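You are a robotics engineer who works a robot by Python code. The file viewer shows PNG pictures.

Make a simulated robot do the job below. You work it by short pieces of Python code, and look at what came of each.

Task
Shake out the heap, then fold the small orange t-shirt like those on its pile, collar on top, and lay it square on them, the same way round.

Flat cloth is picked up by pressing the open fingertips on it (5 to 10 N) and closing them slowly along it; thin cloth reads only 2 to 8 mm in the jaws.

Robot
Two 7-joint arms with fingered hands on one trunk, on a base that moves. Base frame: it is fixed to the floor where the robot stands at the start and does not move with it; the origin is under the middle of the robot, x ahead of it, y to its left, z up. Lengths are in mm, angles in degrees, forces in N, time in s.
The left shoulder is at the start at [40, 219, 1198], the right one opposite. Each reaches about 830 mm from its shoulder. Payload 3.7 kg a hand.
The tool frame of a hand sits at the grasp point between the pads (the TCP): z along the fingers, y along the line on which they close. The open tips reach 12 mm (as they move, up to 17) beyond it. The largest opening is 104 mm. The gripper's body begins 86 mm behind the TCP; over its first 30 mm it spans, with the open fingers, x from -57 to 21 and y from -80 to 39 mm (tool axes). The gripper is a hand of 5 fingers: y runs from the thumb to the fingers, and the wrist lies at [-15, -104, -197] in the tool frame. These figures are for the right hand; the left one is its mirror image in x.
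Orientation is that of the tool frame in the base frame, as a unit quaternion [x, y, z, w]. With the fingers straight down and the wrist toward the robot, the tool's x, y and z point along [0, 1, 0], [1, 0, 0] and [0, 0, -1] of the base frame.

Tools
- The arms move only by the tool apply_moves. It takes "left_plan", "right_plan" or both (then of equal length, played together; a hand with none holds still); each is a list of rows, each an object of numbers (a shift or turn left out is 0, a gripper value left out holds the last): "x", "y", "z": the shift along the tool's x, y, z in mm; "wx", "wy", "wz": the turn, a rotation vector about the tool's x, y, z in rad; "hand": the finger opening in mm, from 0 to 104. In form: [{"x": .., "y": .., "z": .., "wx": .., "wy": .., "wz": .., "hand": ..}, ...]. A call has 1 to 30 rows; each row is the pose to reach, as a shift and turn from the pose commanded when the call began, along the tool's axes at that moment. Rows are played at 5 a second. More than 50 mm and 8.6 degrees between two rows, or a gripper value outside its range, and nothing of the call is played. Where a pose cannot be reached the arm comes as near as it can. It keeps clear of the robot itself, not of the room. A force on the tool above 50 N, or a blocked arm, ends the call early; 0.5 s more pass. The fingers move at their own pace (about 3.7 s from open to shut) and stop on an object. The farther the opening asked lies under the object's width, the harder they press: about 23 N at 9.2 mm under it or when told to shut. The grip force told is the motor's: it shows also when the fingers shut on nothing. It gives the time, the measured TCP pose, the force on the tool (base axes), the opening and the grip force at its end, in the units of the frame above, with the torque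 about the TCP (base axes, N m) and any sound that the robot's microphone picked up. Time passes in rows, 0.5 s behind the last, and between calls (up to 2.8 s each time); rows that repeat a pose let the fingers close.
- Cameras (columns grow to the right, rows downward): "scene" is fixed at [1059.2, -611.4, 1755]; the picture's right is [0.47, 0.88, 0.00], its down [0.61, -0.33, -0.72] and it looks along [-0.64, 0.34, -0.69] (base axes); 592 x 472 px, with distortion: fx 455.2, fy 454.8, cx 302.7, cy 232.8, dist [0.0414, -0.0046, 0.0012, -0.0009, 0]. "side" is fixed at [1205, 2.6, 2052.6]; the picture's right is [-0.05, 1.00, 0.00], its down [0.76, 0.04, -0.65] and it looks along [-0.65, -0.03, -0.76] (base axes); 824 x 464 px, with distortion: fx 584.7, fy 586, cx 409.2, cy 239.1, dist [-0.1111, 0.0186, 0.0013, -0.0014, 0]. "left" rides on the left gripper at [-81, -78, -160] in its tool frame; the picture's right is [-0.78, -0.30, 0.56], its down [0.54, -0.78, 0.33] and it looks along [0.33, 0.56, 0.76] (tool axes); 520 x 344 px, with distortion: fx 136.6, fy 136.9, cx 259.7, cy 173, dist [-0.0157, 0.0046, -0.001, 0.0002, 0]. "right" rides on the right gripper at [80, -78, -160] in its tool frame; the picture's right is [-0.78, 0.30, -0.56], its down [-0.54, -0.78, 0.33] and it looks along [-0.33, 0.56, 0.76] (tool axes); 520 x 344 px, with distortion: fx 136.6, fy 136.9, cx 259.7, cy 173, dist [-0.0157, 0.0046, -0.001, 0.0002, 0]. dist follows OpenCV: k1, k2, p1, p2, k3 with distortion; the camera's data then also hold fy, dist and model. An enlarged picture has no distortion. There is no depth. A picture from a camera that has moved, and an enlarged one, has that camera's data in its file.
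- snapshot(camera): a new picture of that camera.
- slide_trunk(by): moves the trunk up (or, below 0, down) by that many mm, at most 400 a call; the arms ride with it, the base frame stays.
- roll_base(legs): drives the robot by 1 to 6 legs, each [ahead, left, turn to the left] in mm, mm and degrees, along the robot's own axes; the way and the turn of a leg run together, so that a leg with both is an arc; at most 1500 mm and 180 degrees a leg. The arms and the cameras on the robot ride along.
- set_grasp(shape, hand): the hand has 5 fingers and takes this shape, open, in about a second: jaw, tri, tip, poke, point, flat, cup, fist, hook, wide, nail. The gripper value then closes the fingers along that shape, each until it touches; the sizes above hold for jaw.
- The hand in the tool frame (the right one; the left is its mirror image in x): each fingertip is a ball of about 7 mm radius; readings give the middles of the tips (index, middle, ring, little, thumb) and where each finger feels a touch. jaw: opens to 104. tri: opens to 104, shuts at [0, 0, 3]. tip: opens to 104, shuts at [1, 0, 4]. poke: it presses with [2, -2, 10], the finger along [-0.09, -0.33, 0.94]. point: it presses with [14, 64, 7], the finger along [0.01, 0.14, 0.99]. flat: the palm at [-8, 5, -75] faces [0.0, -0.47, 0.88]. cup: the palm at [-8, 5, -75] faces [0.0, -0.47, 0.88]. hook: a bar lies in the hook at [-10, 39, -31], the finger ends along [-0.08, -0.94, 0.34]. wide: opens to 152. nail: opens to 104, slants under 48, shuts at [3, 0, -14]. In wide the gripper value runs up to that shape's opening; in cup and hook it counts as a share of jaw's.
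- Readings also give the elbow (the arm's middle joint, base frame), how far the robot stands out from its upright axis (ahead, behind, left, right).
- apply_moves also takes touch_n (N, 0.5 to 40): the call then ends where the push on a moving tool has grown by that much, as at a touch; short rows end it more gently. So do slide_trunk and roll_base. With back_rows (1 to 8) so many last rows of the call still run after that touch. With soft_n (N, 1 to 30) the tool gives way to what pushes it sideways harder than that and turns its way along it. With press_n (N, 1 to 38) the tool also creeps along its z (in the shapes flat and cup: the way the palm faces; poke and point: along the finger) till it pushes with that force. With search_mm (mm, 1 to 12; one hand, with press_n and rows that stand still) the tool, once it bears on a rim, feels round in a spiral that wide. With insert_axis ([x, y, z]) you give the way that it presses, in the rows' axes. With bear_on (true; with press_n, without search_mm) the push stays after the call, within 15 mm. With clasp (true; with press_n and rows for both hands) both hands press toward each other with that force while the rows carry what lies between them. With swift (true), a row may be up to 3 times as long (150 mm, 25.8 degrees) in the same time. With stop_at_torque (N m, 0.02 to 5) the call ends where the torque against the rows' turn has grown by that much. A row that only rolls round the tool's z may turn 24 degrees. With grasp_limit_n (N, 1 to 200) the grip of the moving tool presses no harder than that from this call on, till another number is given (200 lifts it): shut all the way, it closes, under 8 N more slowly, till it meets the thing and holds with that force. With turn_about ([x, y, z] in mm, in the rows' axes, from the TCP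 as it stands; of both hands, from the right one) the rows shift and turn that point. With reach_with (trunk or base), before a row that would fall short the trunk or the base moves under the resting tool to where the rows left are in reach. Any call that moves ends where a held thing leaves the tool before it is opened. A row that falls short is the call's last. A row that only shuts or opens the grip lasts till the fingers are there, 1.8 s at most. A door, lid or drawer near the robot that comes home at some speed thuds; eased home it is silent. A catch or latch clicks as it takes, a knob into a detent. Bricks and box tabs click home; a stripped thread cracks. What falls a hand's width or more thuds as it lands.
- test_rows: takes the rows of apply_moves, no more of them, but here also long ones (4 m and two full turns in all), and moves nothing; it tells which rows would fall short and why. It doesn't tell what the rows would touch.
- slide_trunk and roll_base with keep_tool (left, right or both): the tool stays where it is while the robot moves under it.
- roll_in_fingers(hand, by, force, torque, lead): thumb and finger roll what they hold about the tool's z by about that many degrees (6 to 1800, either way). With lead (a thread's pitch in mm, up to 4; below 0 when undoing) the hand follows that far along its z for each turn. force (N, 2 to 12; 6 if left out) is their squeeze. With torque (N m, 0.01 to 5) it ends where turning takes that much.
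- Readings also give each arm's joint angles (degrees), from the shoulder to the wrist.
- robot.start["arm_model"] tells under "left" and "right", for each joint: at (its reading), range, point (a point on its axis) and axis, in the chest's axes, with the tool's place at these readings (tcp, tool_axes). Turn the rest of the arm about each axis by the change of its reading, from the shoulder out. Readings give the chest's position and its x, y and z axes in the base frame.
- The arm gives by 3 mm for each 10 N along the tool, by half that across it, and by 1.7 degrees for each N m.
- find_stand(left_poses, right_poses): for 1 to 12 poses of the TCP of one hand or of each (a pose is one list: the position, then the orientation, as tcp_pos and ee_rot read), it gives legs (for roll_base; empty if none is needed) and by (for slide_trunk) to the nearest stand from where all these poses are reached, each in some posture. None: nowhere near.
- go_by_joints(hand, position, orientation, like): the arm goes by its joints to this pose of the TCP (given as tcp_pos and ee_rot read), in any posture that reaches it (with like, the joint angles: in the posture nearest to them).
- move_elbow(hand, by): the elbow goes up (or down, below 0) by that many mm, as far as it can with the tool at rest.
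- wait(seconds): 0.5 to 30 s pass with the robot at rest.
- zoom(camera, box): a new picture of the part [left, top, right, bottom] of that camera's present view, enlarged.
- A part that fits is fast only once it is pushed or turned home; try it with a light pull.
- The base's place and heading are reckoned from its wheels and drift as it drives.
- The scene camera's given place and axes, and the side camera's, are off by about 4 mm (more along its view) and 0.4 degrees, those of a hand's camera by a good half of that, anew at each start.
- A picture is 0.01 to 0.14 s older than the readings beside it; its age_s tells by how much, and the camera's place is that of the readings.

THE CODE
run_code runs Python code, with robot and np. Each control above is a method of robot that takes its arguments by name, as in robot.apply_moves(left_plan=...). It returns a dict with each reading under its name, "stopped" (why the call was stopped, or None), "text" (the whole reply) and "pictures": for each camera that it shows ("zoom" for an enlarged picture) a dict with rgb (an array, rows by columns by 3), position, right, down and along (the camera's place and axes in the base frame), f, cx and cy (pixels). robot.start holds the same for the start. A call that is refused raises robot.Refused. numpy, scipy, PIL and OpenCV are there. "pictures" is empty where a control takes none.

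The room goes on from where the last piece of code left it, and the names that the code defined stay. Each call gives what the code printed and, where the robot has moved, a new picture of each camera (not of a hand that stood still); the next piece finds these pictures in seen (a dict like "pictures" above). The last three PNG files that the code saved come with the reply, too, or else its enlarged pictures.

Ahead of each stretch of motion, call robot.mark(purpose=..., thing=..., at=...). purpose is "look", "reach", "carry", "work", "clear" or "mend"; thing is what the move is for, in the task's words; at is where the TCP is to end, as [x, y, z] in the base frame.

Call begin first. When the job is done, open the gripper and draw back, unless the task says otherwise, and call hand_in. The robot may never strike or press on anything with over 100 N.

Request:
begin()

```text
The code runs in /workdir/runs/start0.
time: 0.0
left_tcp_pos: [509.5, 290.8, 1026.3]
left_ee_rot: [0.71, 0.705, 0.0, 0.001]
left_force: [0.0, 0.0, 0.0]
left_wrist_torque: [0.0, 0.0, 0.0]
left_grip_width: 103.7
left_gripper_force: 0.0
left_shape: jaw
left_fingertips: [[-5.7, 57.4, 3.1], [11.2, 59.9, 3.8], [27.9, 60.4, 0.9], [43.1, 56.1, -18.8], [-0.4, -58.8, 2.5]]
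left_joint angles: [39.1, 16.8, 4.7, 112.5, 18.6, -114.6, 2.2]
left_elbow: [246.9, 311.9, 976.3]
right_tcp_pos: [553.8, -230.6, 1095.2]
right_ee_rot: [0.706, 0.708, 0.0, 0.002]
right_force: [0.0, 0.0, 0.0]
right_wrist_torque: [0.0, 0.0, 0.0]
right_grip_width: 103.7
right_gripper_force: 0.0
right_shape: jaw
right_fingertips: [[5.8, 57.5, 2.4], [-11.0, 60.1, 3.4], [-27.5, 59.1, -0.4], [-42.6, 57.8, -19.5], [0.3, -59.6, 1.5]]
right_joint angles: [70.3, 41.7, -43.2, 101.6, -128.1, 98.0, -140.5]
right_elbow: [276.0, -419.9, 1129.0]
trunk travel left (down, up): [-435.0, 36.0]
robot x, y, heading: [1.9, -0.1, -0.2]
stands out: [630.0, 320.0, 370.0, 500.0]
chest position: [3.5, -0.2, 1197.6]
chest axes: [[1.0, 0.0, -0.0027], [0.0, 1.0, 0.0002], [0.0027, -0.0002, 1.0]]
at 0 s; pictures: scene, right, left, side
```

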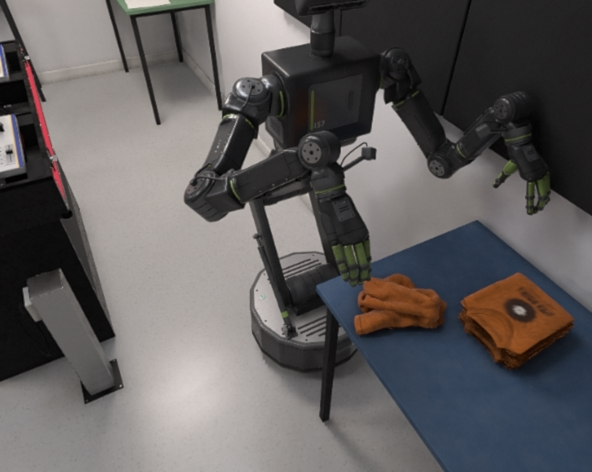

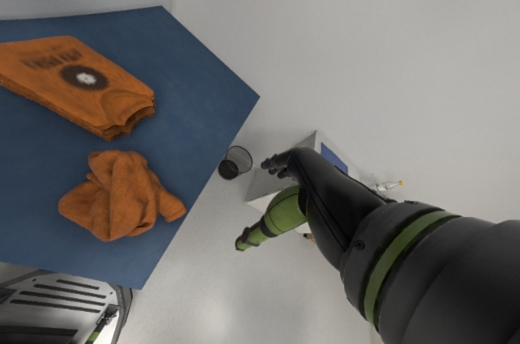

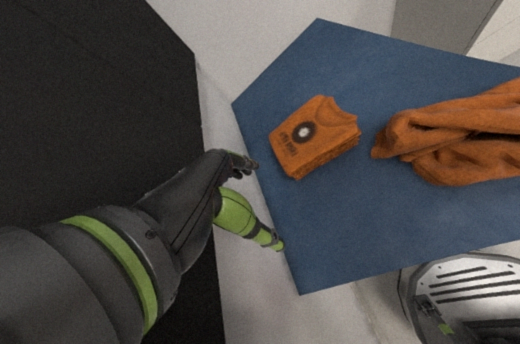

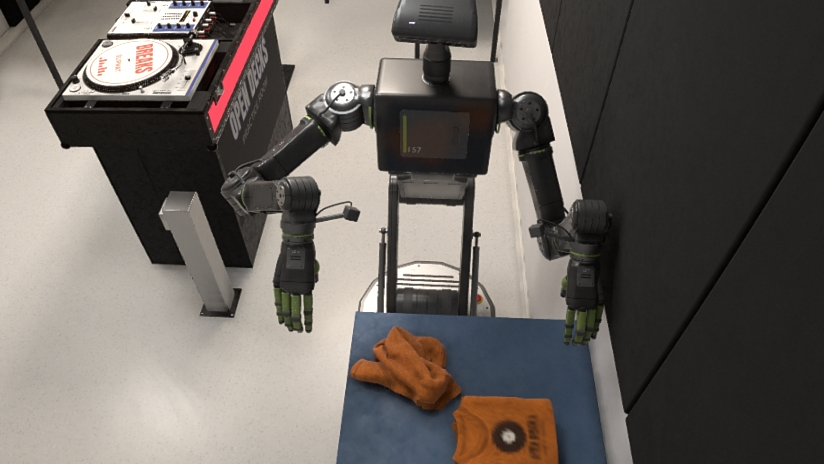

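```python
import numpy as np, cv2
from PIL import Image
print(robot.start.keys())
for k,v in robot.start['pictures'].items():
    print(k,{a:(b if a!='rgb' else b.shape) for a,b in v.items()})
print(robot.start['arm_model'])
z1=robot.zoom(camera='scene',box=[330,240,592,400])
z2=robot.zoom(camera='side',box=[330,300,610,464])
z3=robot.zoom(camera='right',box=[0,10,200,260])
print(z1['text'])
```

```text
dict_keys(['stopped', 'text', 'time', 'left_tcp_pos', 'left_ee_rot', 'left_force', 'left_wrist_torque', 'left_grip_width', 'left_gripper_force', 'left_shape', 'left_fingertips', 'left_joint angles', 'left_elbow', 'right_tcp_pos', 'right_ee_rot', 'right_force', 'right_wrist_torque', 'right_grip_width', 'right_gripper_force', 'right_shape', 'right_fingertips', 'right_joint angles', 'right_elbow', 'trunk travel left (down, up)', 'robot x, y, heading', 'stands out', 'chest position', 'chest axes', 'pictures', 'arm_model'])
scene {'position': array([1059.2, -611.4, 1755. ]), 'right': array([0.4727, 0.8812, 0.    ]), 'down': array([ 0.6081, -0.3262, -0.7238]), 'along': array([-0.6378,  0.3421, -0.6901]), 'f': 455.2, 'cx': 302.7, 'cy': 232.8, 'fy': 454.8, 'dist': array([ 0.0414, -0.0046,  0.0012, -0.0009,  0.    ]), 'model': 'radial', 'age_s': 0.091, 'rgb': (472, 592, 3)}
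right {'position': array([ 474.4, -149.6, 1254.2]), 'right': array([ 0.2972, -0.7728,  0.5608]), 'down': array([-0.7729, -0.5396, -0.3339]), 'along': array([ 0.5607, -0.3342, -0.7576]), 'f': 136.6, 'cx': 259.7, 'cy': 173.0, 'fy': 136.9, 'dist': array([-0.0157,  0.0046, -0.001 ,  0.0002,  0.    ]), 'model': 'radial', 'age_s': 0.029, 'rgb': (344, 520, 3)}
left {'position': array([ 430.2,  211.5, 1185.2]), 'right': array([-0.3002, -0.7751, -0.556 ]), 'down': array([-0.7724,  0.5395, -0.3352]), 'along': array([ 0.5598,  0.3288, -0.7606]), 'f': 136.6, 'cx': 259.7, 'cy': 173.0, 'fy': 136.9, 'dist': array([-0.0157,  0.0046, -0.001 ,  0.0002,  0.    ]), 'model': 'radial', 'age_s': 0.045, 'rgb': (344, 520, 3)}
side {'position': array([1205. ,    2.6, 2052.6]), 'right': array([-0.051 ,  0.9987,  0.    ]), 'down': array([ 0.7577,  0.0387, -0.6514]), 'along': array([-0.6506, -0.0332, -0.7587]), 'f': 584.7, 'cx': 409.2, 'cy': 239.1, 'fy': 586.0, 'dist': array([-0.1111,  0.0186,  0.0013, -0.0014,  0.    ]), 'model': 'radial', 'age_s': 0.063, 'rgb': (464, 824, 3)}
{'left': {'at': [39.1, 16.76, 4.68, 112.47, 18.59, -114.6, 2.24], 'range': [[-66.0, 170.0], [-23.0, 147.0], [-147.0, 147.0], [2.0, 144.0], [-164.0, 164.0], [-115.0, 115.0], [-172.0, 172.0]], 'point': [[36.8, 150.9, 0.7], [36.8, 219.4, 0.6], [94.5, 246.8, -69.9], [244.1, 312.4, -221.6], [304.9, 314.8, -147.6], [398.1, 307.3, 28.2], [431.5, 306.9, -15.5]], 'axis': [[0.0, -1.0, 0.0002], [0.7744, 0.0001, 0.6327], [-0.6058, -0.2883, 0.7415], [0.2451, -0.9543, -0.1708], [-0.4679, 0.0378, -0.883], [-0.0384, -0.999, -0.0224], [-0.608, 0.0056, 0.7939]], 'slides': [False, False, False, False, False, False, False], 'tcp': [504.0, 291.2, -168.2], 'tool_axes': [[0.0073, 1.0, -0.0014], [0.9999, -0.0073, 0.0078], [0.0078, -0.0014, -1.0]]},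 'right': {'at': [70.32, 41.72, -43.22, 101.57, -128.09, 97.98, -140.46], 'range': [[-66.0, 170.0], [-23.0, 147.0], [-147.0, 147.0], [2.0, 144.0], [-164.0, 164.0], [-115.0, 115.0], [-172.0, 172.0]], 'point': [[36.8, -150.4, 0.7], [36.8, -218.9, 0.7], [103.8, -282.2, -23.0], [273.4, -419.8, -67.7], [338.5, -371.3, -16.7], [441.7, -245.0, 97.5], [475.2, -245.0, 53.9]], 'axis': [[0.0, -1.0, 0.0002], [-0.3343, -0.0002, -0.9425], [0.7035, -0.6655, -0.2494], [-0.2281, -0.5438, 0.8076], [0.5183, 0.6344, 0.5735], [-0.508, 0.7679, -0.3903], [0.6094, 0.0001, -0.7929]], 'slides': [False, False, False, False, False, False, False], 'tcp': [547.9, -230.2, -98.8], 'tool_axes': [[-0.0042, 1.0, -0.0031], [0.9999, 0.0042, 0.0095], [0.0095, -0.003, -0.9999]]}}
2.29 times; it has an f, cx and cy of its own
at 0 s; pictures: 002_zoom.png, 003_zoom.png, 004_zoom.png
```

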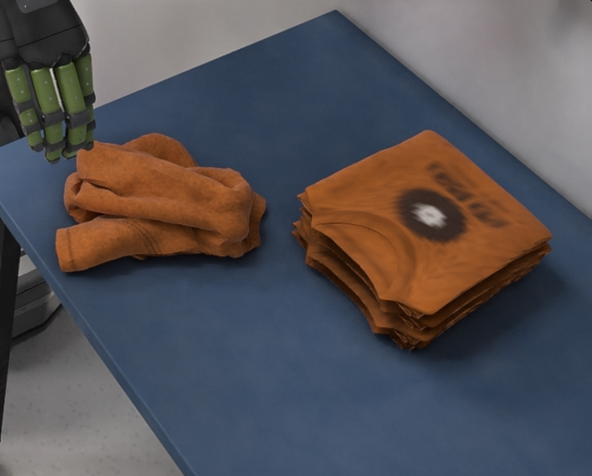

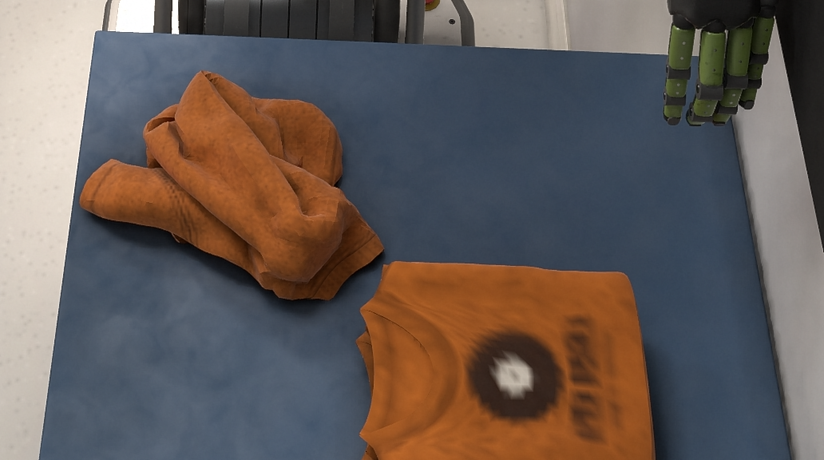

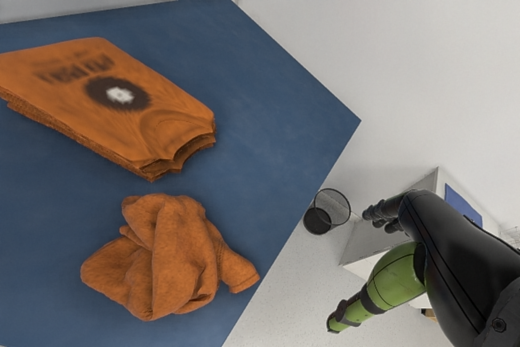

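```python
P0=robot.start['pictures']
def ray(c,uv):
    K=np.array([[c['f'],0,c['cx']],[0,c.get('fy',c['f']),c['cy']],[0,0,1.]])
    d=c.get('dist',None)
    p=np.array(uv,float).reshape(-1,1,2)
    if d is None: d=np.zeros(5)
    n=cv2.undistortPointsIter(p,K,np.array(d,float),None,None,(cv2.TERM_CRITERIA_COUNT|cv2.TERM_CRITERIA_EPS,50,1e-9)).reshape(-1,2)
    r=n[:,:1]*np.array(c['right'])+n[:,1:]*np.array(c['down'])+np.array(c['along'])
    r/=np.linalg.norm(r,axis=1,keepdims=True)
    return r[0] if np.ndim(uv)==1 else r
def proj(c,X):
    X=np.array(X,float); one=X.ndim==1; X=X.reshape(-1,3)-np.array(c['position'])
    x=X@np.array(c['right']);y=X@np.array(c['down']);z=X@np.array(c['along'])
    a=x/z;b=y/z
    d=c.get('dist',None)
    if d is not None:
        k1,k2,p1,p2,k3=d; r2=a*a+b*b; s=1+k1*r2+k2*r2*r2+k3*r2**3
        a,b=a*s+2*p1*a*b+p2*(r2+2*a*a), b*s+p1*(r2+2*b*b)+2*p2*a*b
    o=np.stack([c['f']*a+c['cx'],c.get('fy',c['f'])*b+c['cy']],1)
    return o[0] if one else o
def onz(c,uv,z):
    r=ray(c,uv);p=np.array(c['position'])
    t=(z-p[2])/r[...,2]
    return p+r*np.expand_dims(t,-1)
def tri(*obs):
    A=np.zeros((3,3));b=np.zeros(3)
    for c,uv in obs:
        r=ray(c,uv);M=np.eye(3)-np.outer(r,r);A+=M;b+=M@np.array(c['position'])
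    X=np.linalg.solve(A,b)
    return X.round(1),[ (proj(c,X)-uv).round(1).tolist() for c,uv in obs]
Z1=z1['pictures']['zoom'];Z2=z2['pictures']['zoom'];Z3=z3['pictures']['zoom']
print({a:b for a,b in Z1.items() if a!='rgb'})
print('near right',tri((P0['scene'],(316,286)),(Z2,(96,31)),(P0['right'],(141,289))))
print('near left',tri((P0['scene'],(477,221)),(P0['left'],(300,294))))
print('far right',tri((P0['right'],(259,97)),(P0['left'],(317,18))))
print('far left',tri((P0['right'],(161,6)),(P0['left'],(231,104))))
print('logo',tri((Z1,(429,214)),(Z2,(514,375)),(Z3,(119,95)),(P0['left'],(304,132))))
print('pile near left',tri((Z1,(429,130)),(Z2,(628,273))))
print('pile near right',tri((Z1,(306,188)),(Z2,(391,262))))
print('pile collar near',tri((Z1,(313,221)),(Z2,(362,308))))
print('pile collar far',tri((Z1,(380,297)),(Z2,(361,436))))
print('heap cuff R',tri((Z1,(57,230)),(Z2,(110,160))))
print('heap cuff L',tri((Z1,(266,203)),(Z2,(384,250))))
```

```text
{'position': array([1059.2, -611.4, 1755. ]), 'right': array([0.4727, 0.8812, 0.    ]), 'down': array([ 0.6081, -0.3262, -0.7238]), 'along': array([-0.6378,  0.3421, -0.6901]), 'f': 1044.0, 'cx': -62.4, 'cy': 39.5, 'age_s': 0.091}
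near right (array([ 353.1, -185.9,  759.2]), [[1.3, 0.9], [-3.8, -1.3], [-1.6, 1.5]])
near left (array([351.1, 416.7, 750.3]), [[0.3, 0.0], [0.3, 0.2]])
far right (array([1251.2, -173. ,  802.8]), [[-0.0, 0.0], [-0.0, -0.0]])
far left (array([1255.7,  390.3,  798.5]), [[0.0, -0.2], [0.1, 0.1]])
logo (array([708.7, 183.7, 845.7]), [[5.9, -2.0], [-9.2, -5.1], [4.5, 2.6], [-1.6, 1.7]])
pile near left (array([608.7, 295. , 818.1]), [[0.2, 0.5], [0.0, -0.8]])
pile near right (array([611.8,  97.5, 827.4]), [[0.9, 1.7], [0.1, -2.6]])
pile collar near (array([650.5,  73.6, 825.4]), [[1.7, 3.0], [0.2, -4.6]])
pile collar far (array([751.9,  73.6, 816.9]), [[1.6, 2.8], [0.3, -4.2]])
heap cuff R (array([ 496.3, -152.6,  769.8]), [[1.2, 2.5], [0.1, -3.6]])
heap cuff L (array([567.7,  97.1, 753.4]), [[-0.2, -0.2], [0.0, 0.4]])
at 0 s; pictures: none, as the robot has not moved
```

```python
def ortho(c,z,x0,x1,y0,y1,s=1.0,grid=100):
    # image: up = +x, left = +y
    xs=np.arange(x1,x0,-1/s); ys=np.arange(y1,y0,-1/s)
    X,Y=np.meshgrid(xs,ys,indexing='ij')
    P=np.stack([X,Y,np.full_like(X,z)],-1).reshape(-1,3)
    uv=proj(c,P).reshape(len(xs),len(ys),2).astype(np.float32)
    back=((P-np.array(c['position']))@np.array(c['along'])).reshape(len(xs),len(ys))<=0
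    uv[back]=-1
    im=cv2.remap(np.ascontiguousarray(c['rgb']),uv[...,0],uv[...,1],cv2.INTER_CUBIC)
    if grid:
        ov=im.copy()
        for x in np.arange(np.ceil(x0/grid)*grid,x1,grid):
            r=int((x1-x)*s); cv2.line(ov,(0,r),(im.shape[1],r),(255,255,255),1); cv2.putText(im,str(int(x)),(2,r-2),0,0.4,(255,255,0),1);cv2.putText(ov,str(int(x)),(2,r-2),0,0.4,(255,255,0),1)
        for y in np.arange(np.ceil(y0/grid)*grid,y1,grid):
            q=int((y1-y)*s); cv2.line(ov,(q,0),(q,im.shape[0]),(255,255,255),1); cv2.putText(im,str(int(y)),(q+2,12),0,0.4,(255,255,0),1);cv2.putText(ov,str(int(y)),(q+2,12),0,0.4,(255,255,0),1)
        im=cv2.addWeighted(im,0.75,ov,0.25,0)
    return im
def save(im,name): Image.fromarray(im).save(name)
for k,uvs in [('right',[(259,97),(161,6),(141,289)]),('left',[(317,18),(231,104),(300,294)])]:
    print(k,onz(P0[k],np.array(uvs),752).round())
save(np.hstack([ortho(P0[k],752,250,1500,-300,520,0.6) for k in ['scene','right','left']]),'o1.png')
za=robot.zoom(camera='scene',box=[450,265,582,375])['pictures']['zoom']
zb=robot.zoom(camera='right',box=[190,100,420,260])['pictures']['zoom']
save(cv2.resize(za['rgb'],None,fx=1.6,fy=1.6,interpolation=cv2.INTER_CUBIC),'o2.png');save(cv2.resize(zb['rgb'],None,fx=1.6,fy=1.6,interpolation=cv2.INTER_CUBIC),'o3.png')
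```

```text
right [[1339. -176.  752.]
 [1334.  444.  752.]
 [ 354. -188.  752.]]
left [[1360. -224.  752.]
 [1357.  412.  752.]
 [ 352.  417.  752.]]
at 0 s; pictures: o1.png, o2.png, o3.png
```

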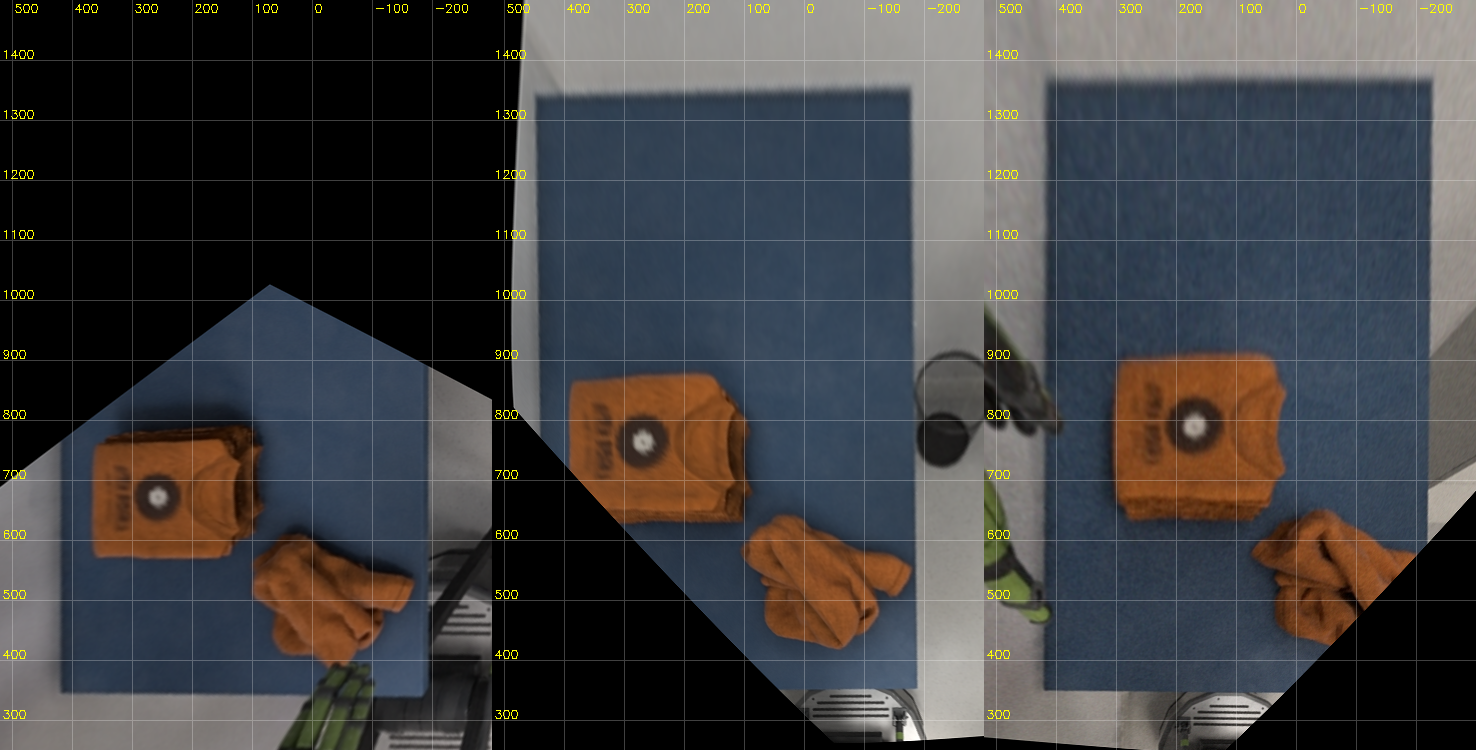

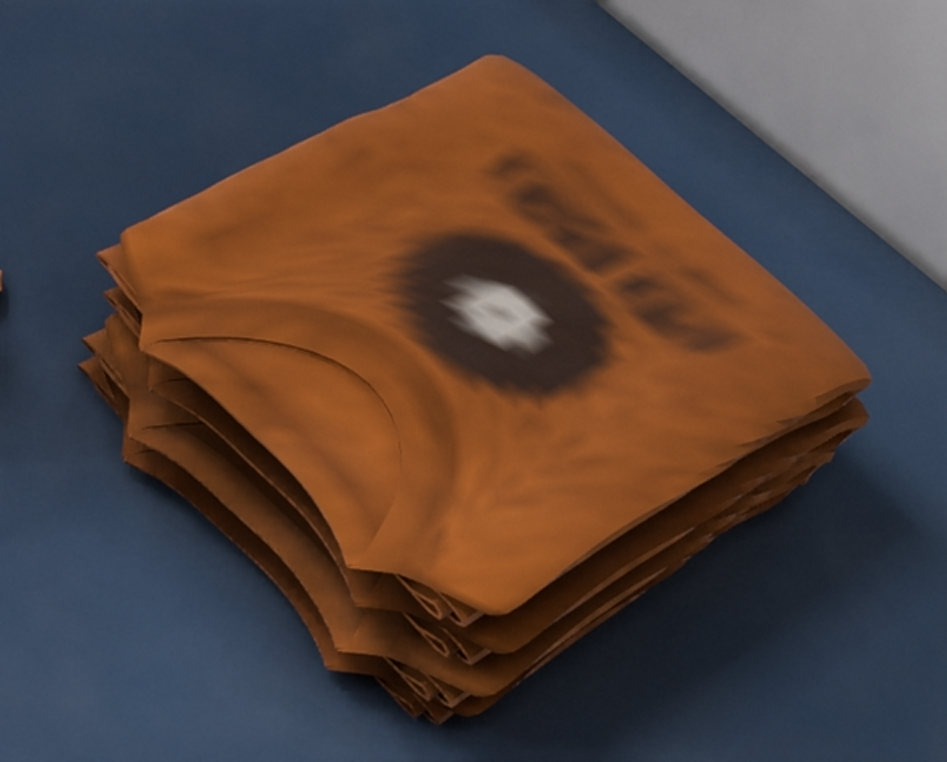

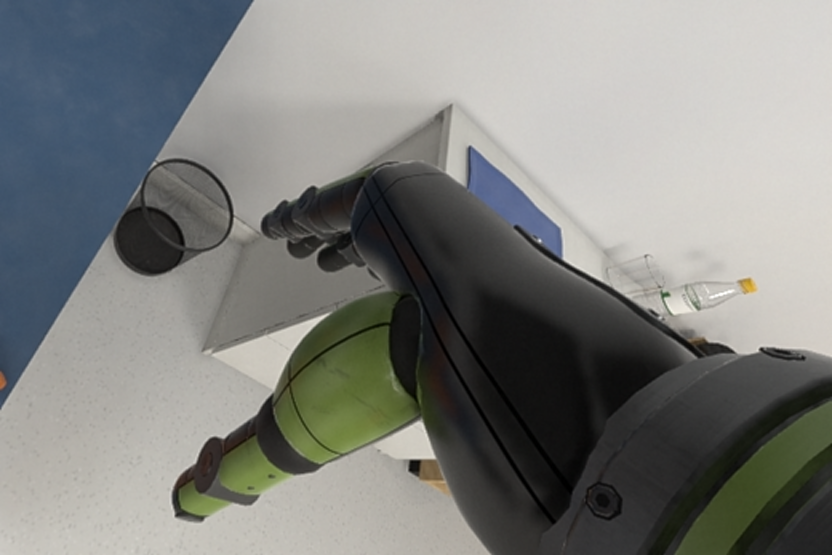

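```python
save(np.hstack([ortho(P0[k],0,-900,1900,-1800,700,0.22,200) for k in ['scene','side','right']]),'o1.png')
ZB=zb
s=1.6
for n,uv in [('cab front floor',(205/s,352/s)),('cab back floor',(248/s,240/s)),('bin base',(148/s,240/s)),('wall foot',(160/s,163/s))]:
    print(n,onz(ZB,uv,0).round())
print('post',onz(P0['scene'],np.array([(84,403),(123,388),(116,360)]),0).round(), onz(P0['side'],np.array([(201,316),(236,318),(241,289)]),0).round())
print('table leg',onz(P0['scene'],(325,420),0).round())
zc=robot.zoom(camera='left',box=[330,0,520,130])['pictures']['zoom']
zd=robot.zoom(camera='side',box=[340,310,475,420])['pictures']['zoom']
save(cv2.resize(zc['rgb'],None,fx=1.6,fy=1.6,interpolation=cv2.INTER_CUBIC),'o2.png');save(cv2.resize(zd['rgb'],None,fx=1.6,fy=1.6,interpolation=cv2.INTER_CUBIC),'o3.png')
```

```text
cab front floor [ 982. -659.    0.]
cab back floor [1420. -651.    0.]
bin base [1201. -348.    0.]
wall foot [1471. -258.    0.]
post [[-111. -968.    0.]
 [-101. -820.    0.]
 [-245. -819.    0.]] [[ -85. -941.    0.]
 [ -85. -789.    0.]
 [-233. -803.    0.]]
table leg [ 407. -163.    0.]
at 0 s; pictures: o1.png, o2.png, o3.png
```

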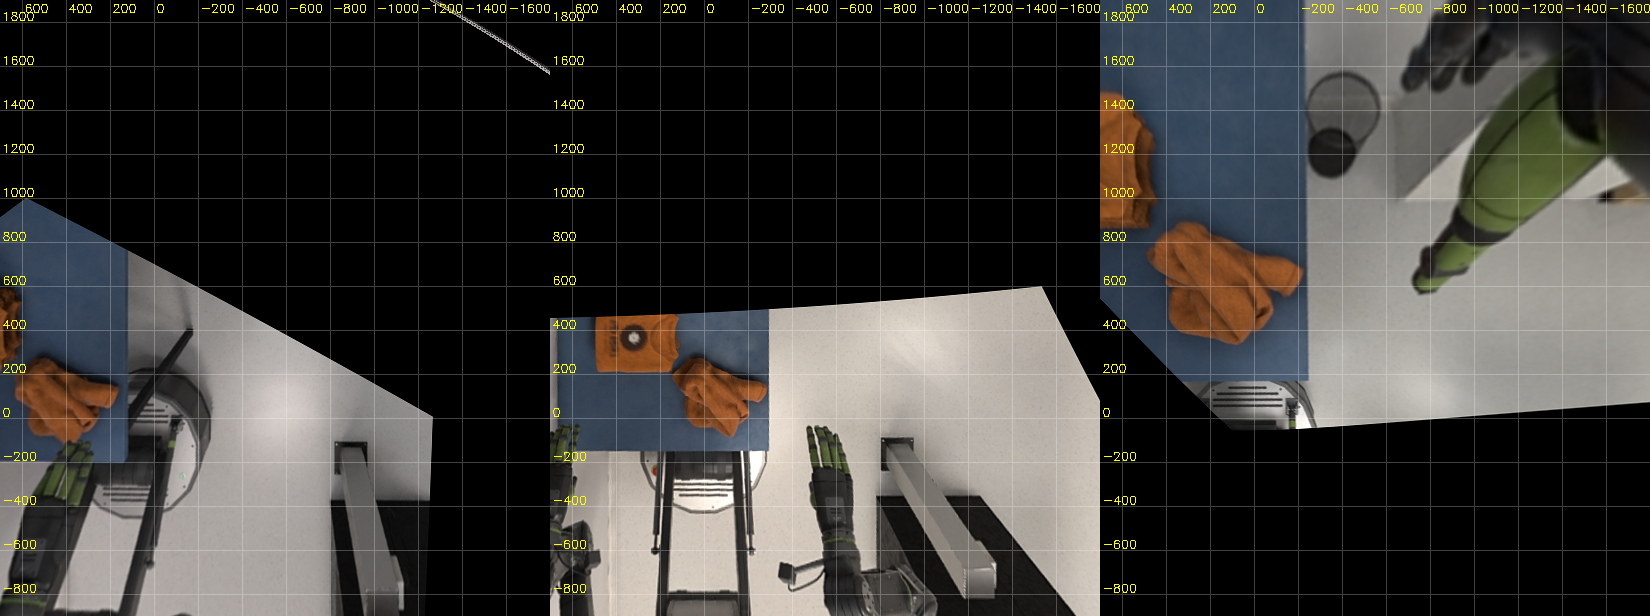

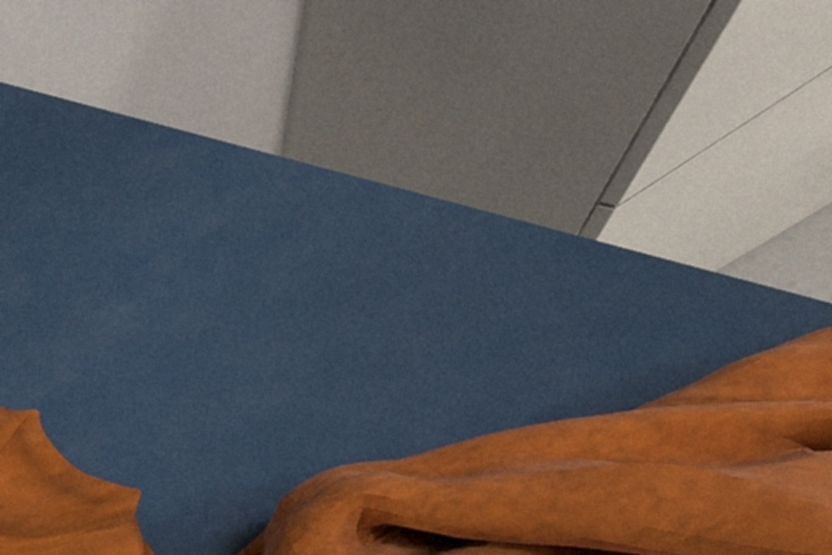

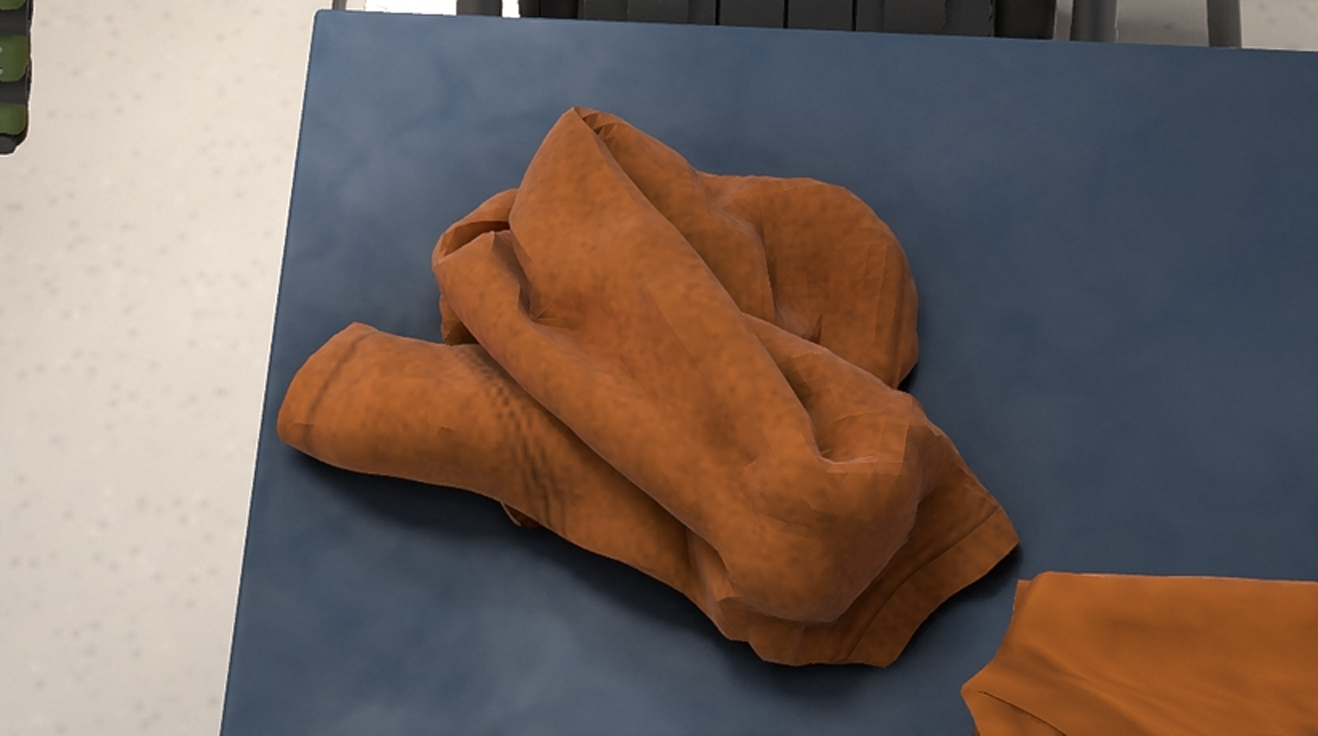

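```python
def zoom(cam,box,name=None,s=1.6):
    c=robot.zoom(camera=cam,box=[int(b) for b in box])['pictures']['zoom']
    c=dict(c)
    if s!=1:
        c['rgb']=cv2.resize(c['rgb'],None,fx=s,fy=s,interpolation=cv2.INTER_CUBIC)
        c['f']*=s; c['cx']=(c['cx']+.5)*s-.5; c['cy']=(c['cy']+.5)*s-.5
        if 'fy' in c: c['fy']*=s
    if name: save(c['rgb'],name)
    return c
Hs=zoom('scene',[345,258,455,346],'o1.png',2)
Hr=zoom('right',[45,140,200,250],'o2.png',2.2)
Hl=zoom('left',[355,70,520,200],'o3.png',2.2)
Hd=zd
```

```text
at 0 s; pictures: o1.png, o2.png, o3.png
```

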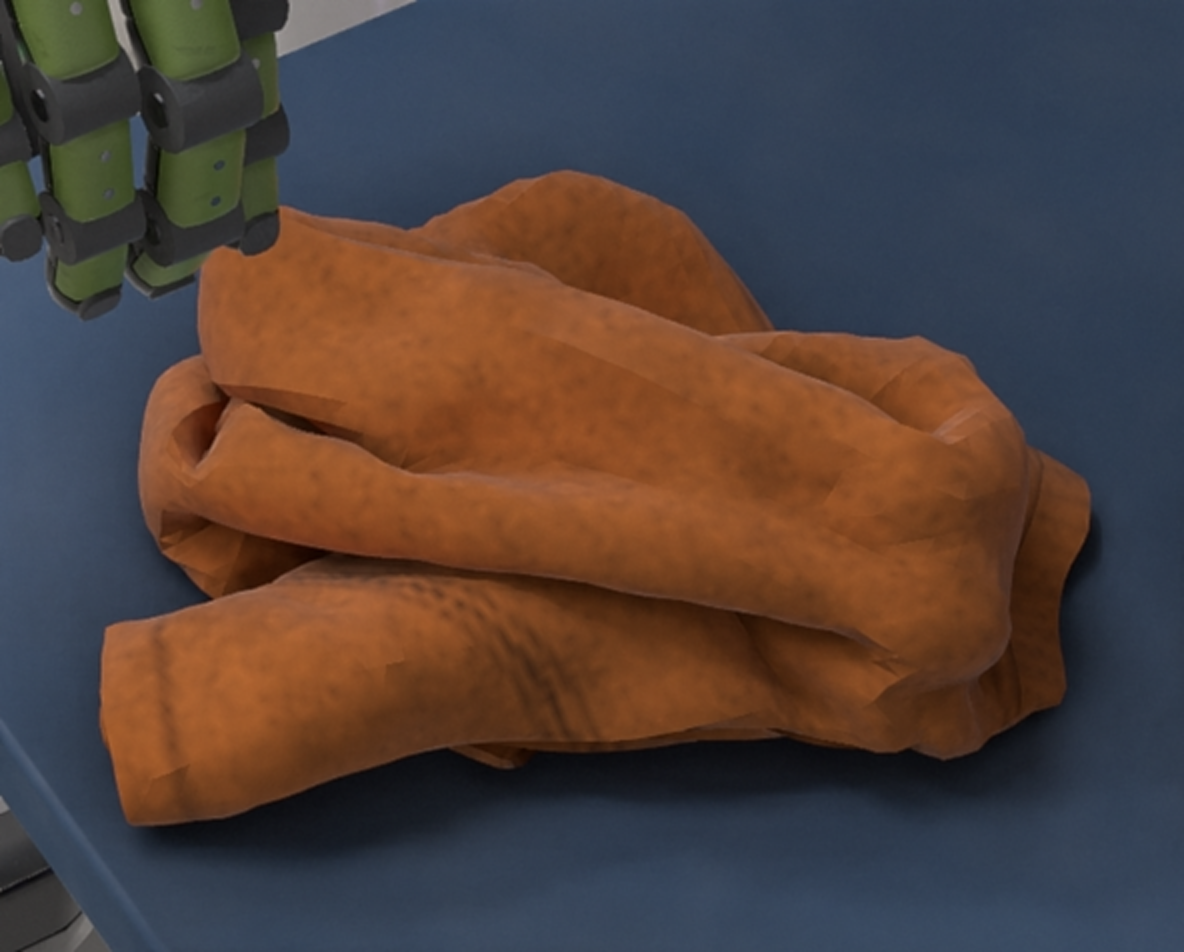

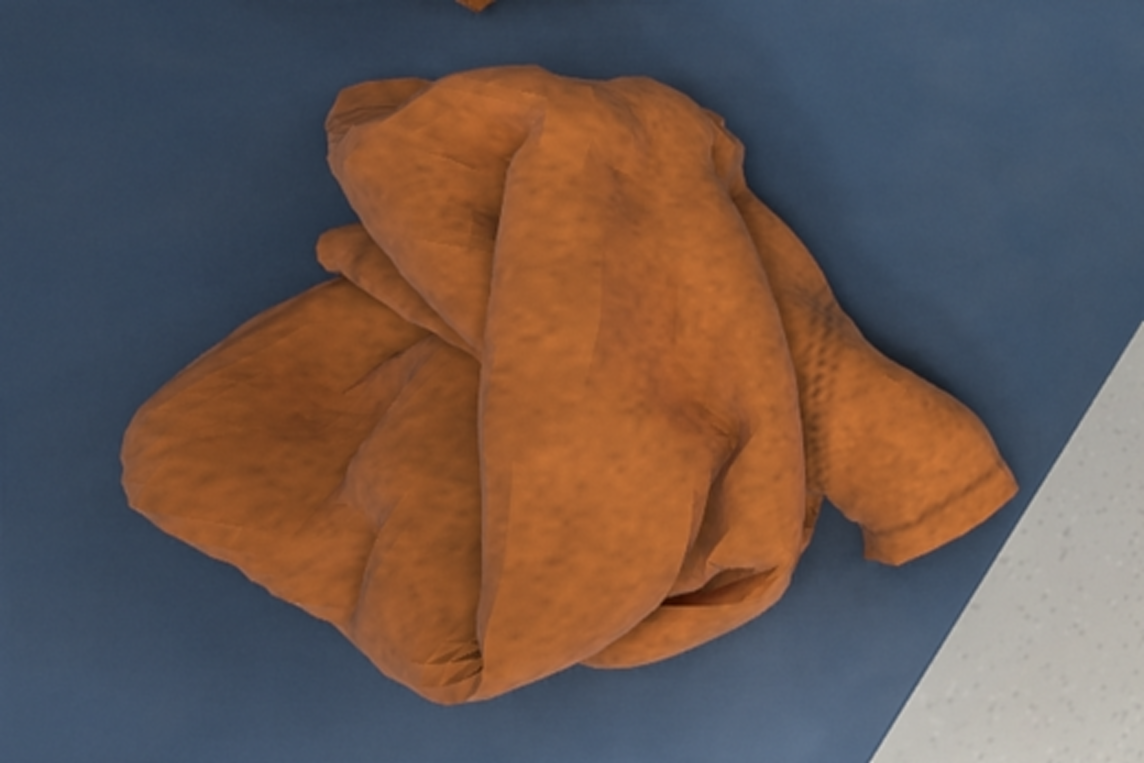

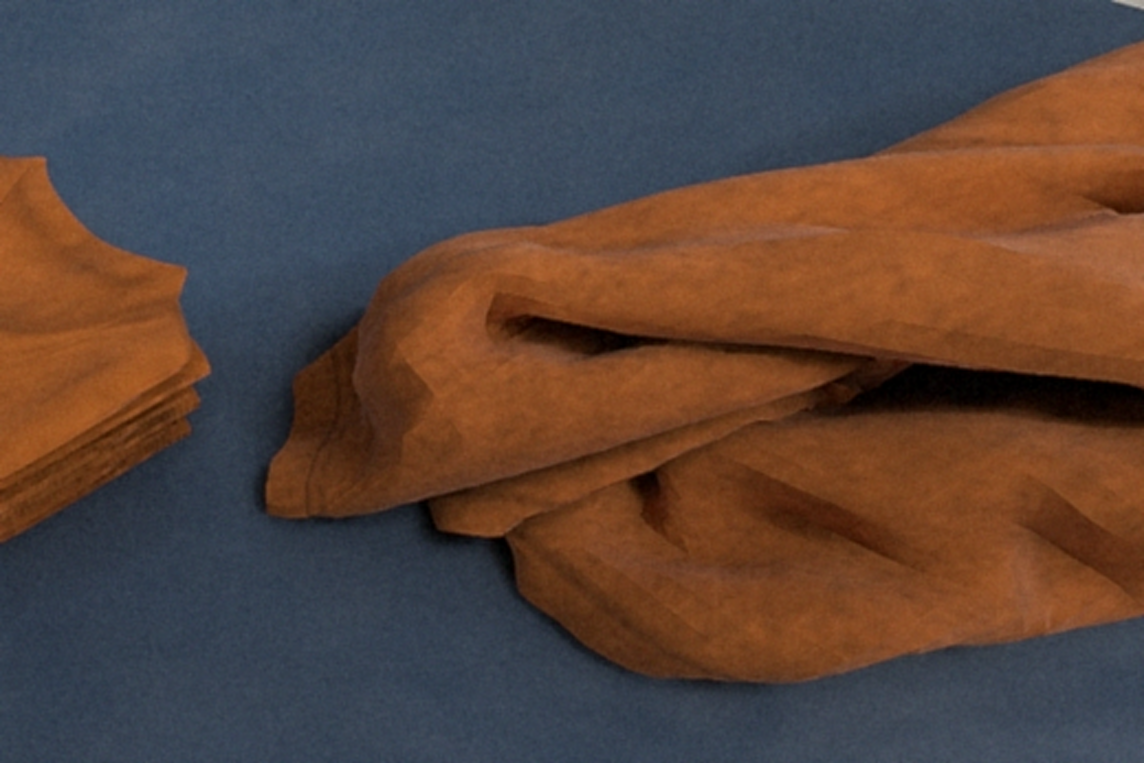

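```python
Hd=zoom('side',[340,310,475,420],None,1.6)
pts={
'cuff far':[(Hs,(130,824)),(Hd,(283,440)),(Hr,(1017,488))],
'cuff near':[(Hs,(106,627)),(Hd,(355,323)),(Hr,(897,565))],
'peek corner':[(Hs,(513,766)),(Hd,(521,526))],
'seam edge':[(Hs,(600,742)),(Hd,(563,535))],
'seam mid':[(Hs,(520,655)),(Hd,(520,440))],
'seam top':[(Hs,(425,592)),(Hd,(485,378))],
'collar R':[(Hs,(1062,703)),(Hd,(886,666)),(Hl,(295,377))],
'collar L':[(Hs,(1088,490)),(Hd,(1018,543)),(Hl,(268,513))],
'top dimple':[(Hs,(940,435)),(Hd,(822,458))],
'near peak':[(Hs,(280,207)),(Hd,(577,108))],
}
for k,v in pts.items(): print(k,tri(*v))
print('panel',tri((P0['scene'],(441,117)),(P0['side'],(581,180))))
for y in (440,460,480,500):
    out=[]
    for c,uv in [(P0['scene'],(441,117)),(P0['scene'],(591,215)),(P0['side'],(581,180)),(P0['side'],(627,413)),(P0['left'],(195,55)),(P0['left'],(225,343))]:
        r=ray(c,uv);p=c['position'];out.append((p+r*(y-p[1])/r[1]).round().tolist())
    print(y,out)
```

```text
cuff far (array([ 548.6, -176.5,  774.1]), [[20.3, 7.9], [-12.2, -4.3], [-6.7, 4.9]])
cuff near (array([ 503. , -153.9,  780.4]), [[20.6, 9.6], [-10.2, -4.7], [-6.6, 6.9]])
peek corner (array([569.5, -83.8, 759.8]), [[4.7, 9.7], [0.4, -7.2]])
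seam edge (array([578.9, -67.7, 771.7]), [[3.3, 7.0], [0.3, -5.2]])
seam mid (array([560.3, -83.9, 799.3]), [[-3.2, -5.4], [-0.1, 4.0]])
seam top (array([540.3, -97.7, 807.8]), [[-1.8, -2.8], [0.0, 2.1]])
collar R (array([620.7,  40.7, 770.6]), [[11.4, -1.6], [-22.6, -9.7], [-16.0, 8.3]])
collar L (array([572.8,  88.1, 770.3]), [[3.4, -3.6], [-19.9, -6.7], [-18.0, 5.9]])
top dimple (array([575.3,  23.3, 830.9]), [[1.9, 4.2], [0.2, -3.2]])
near peak (array([437.8, -71.2, 826.9]), [[-1.7, -2.6], [0.1, 2.0]])
panel (array([ 115.9,  386.5, 1028.1]), [[-1.1, -2.2], [0.3, 3.0]])
440 [[72.0, 440.0, 984.0], [634.0, 440.0, 986.0], [-45.0, 440.0, 888.0], [672.0, 440.0, 892.0], [1792.0, 440.0, 984.0], [366.0, 440.0, 989.0]]
460 [[53.0, 460.0, 970.0], [626.0, 460.0, 972.0], [-103.0, 460.0, 835.0], [648.0, 460.0, 839.0], [1911.0, 460.0, 966.0], [361.0, 460.0, 972.0]]
480 [[35.0, 480.0, 955.0], [618.0, 480.0, 957.0], [-160.0, 480.0, 782.0], [623.0, 480.0, 786.0], [2030.0, 480.0, 949.0], [355.0, 480.0, 954.0]]
500 [[16.0, 500.0, 940.0], [610.0, 500.0, 943.0], [-217.0, 500.0, 728.0], [599.0, 500.0, 733.0], [2150.0, 500.0, 931.0], [350.0, 500.0, 937.0]]
at 0 s; pictures: 012_zoom.png
```

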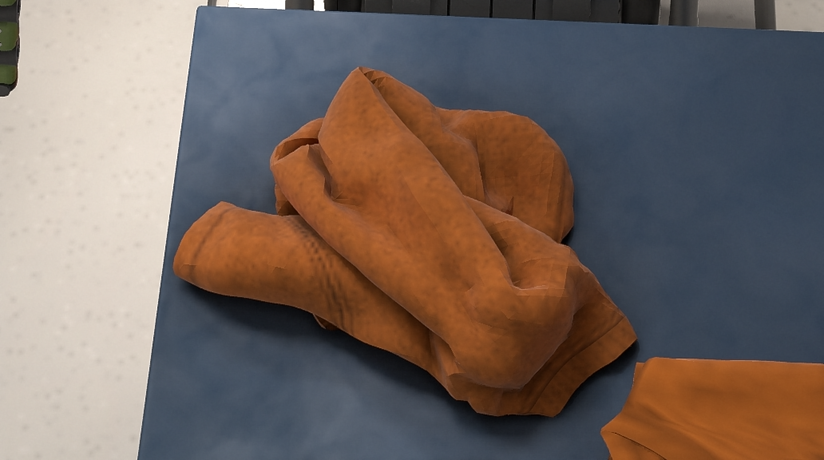

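```python
W1=zoom('scene',[380,40,592,240],'o1.png',1.6)
W2=zoom('side',[480,120,720,464],'o2.png',1.8)
W3=zoom('left',[120,0,330,344],'o3.png',2.2)
```

```text
at 0 s; pictures: o1.png, o2.png, o3.png
```

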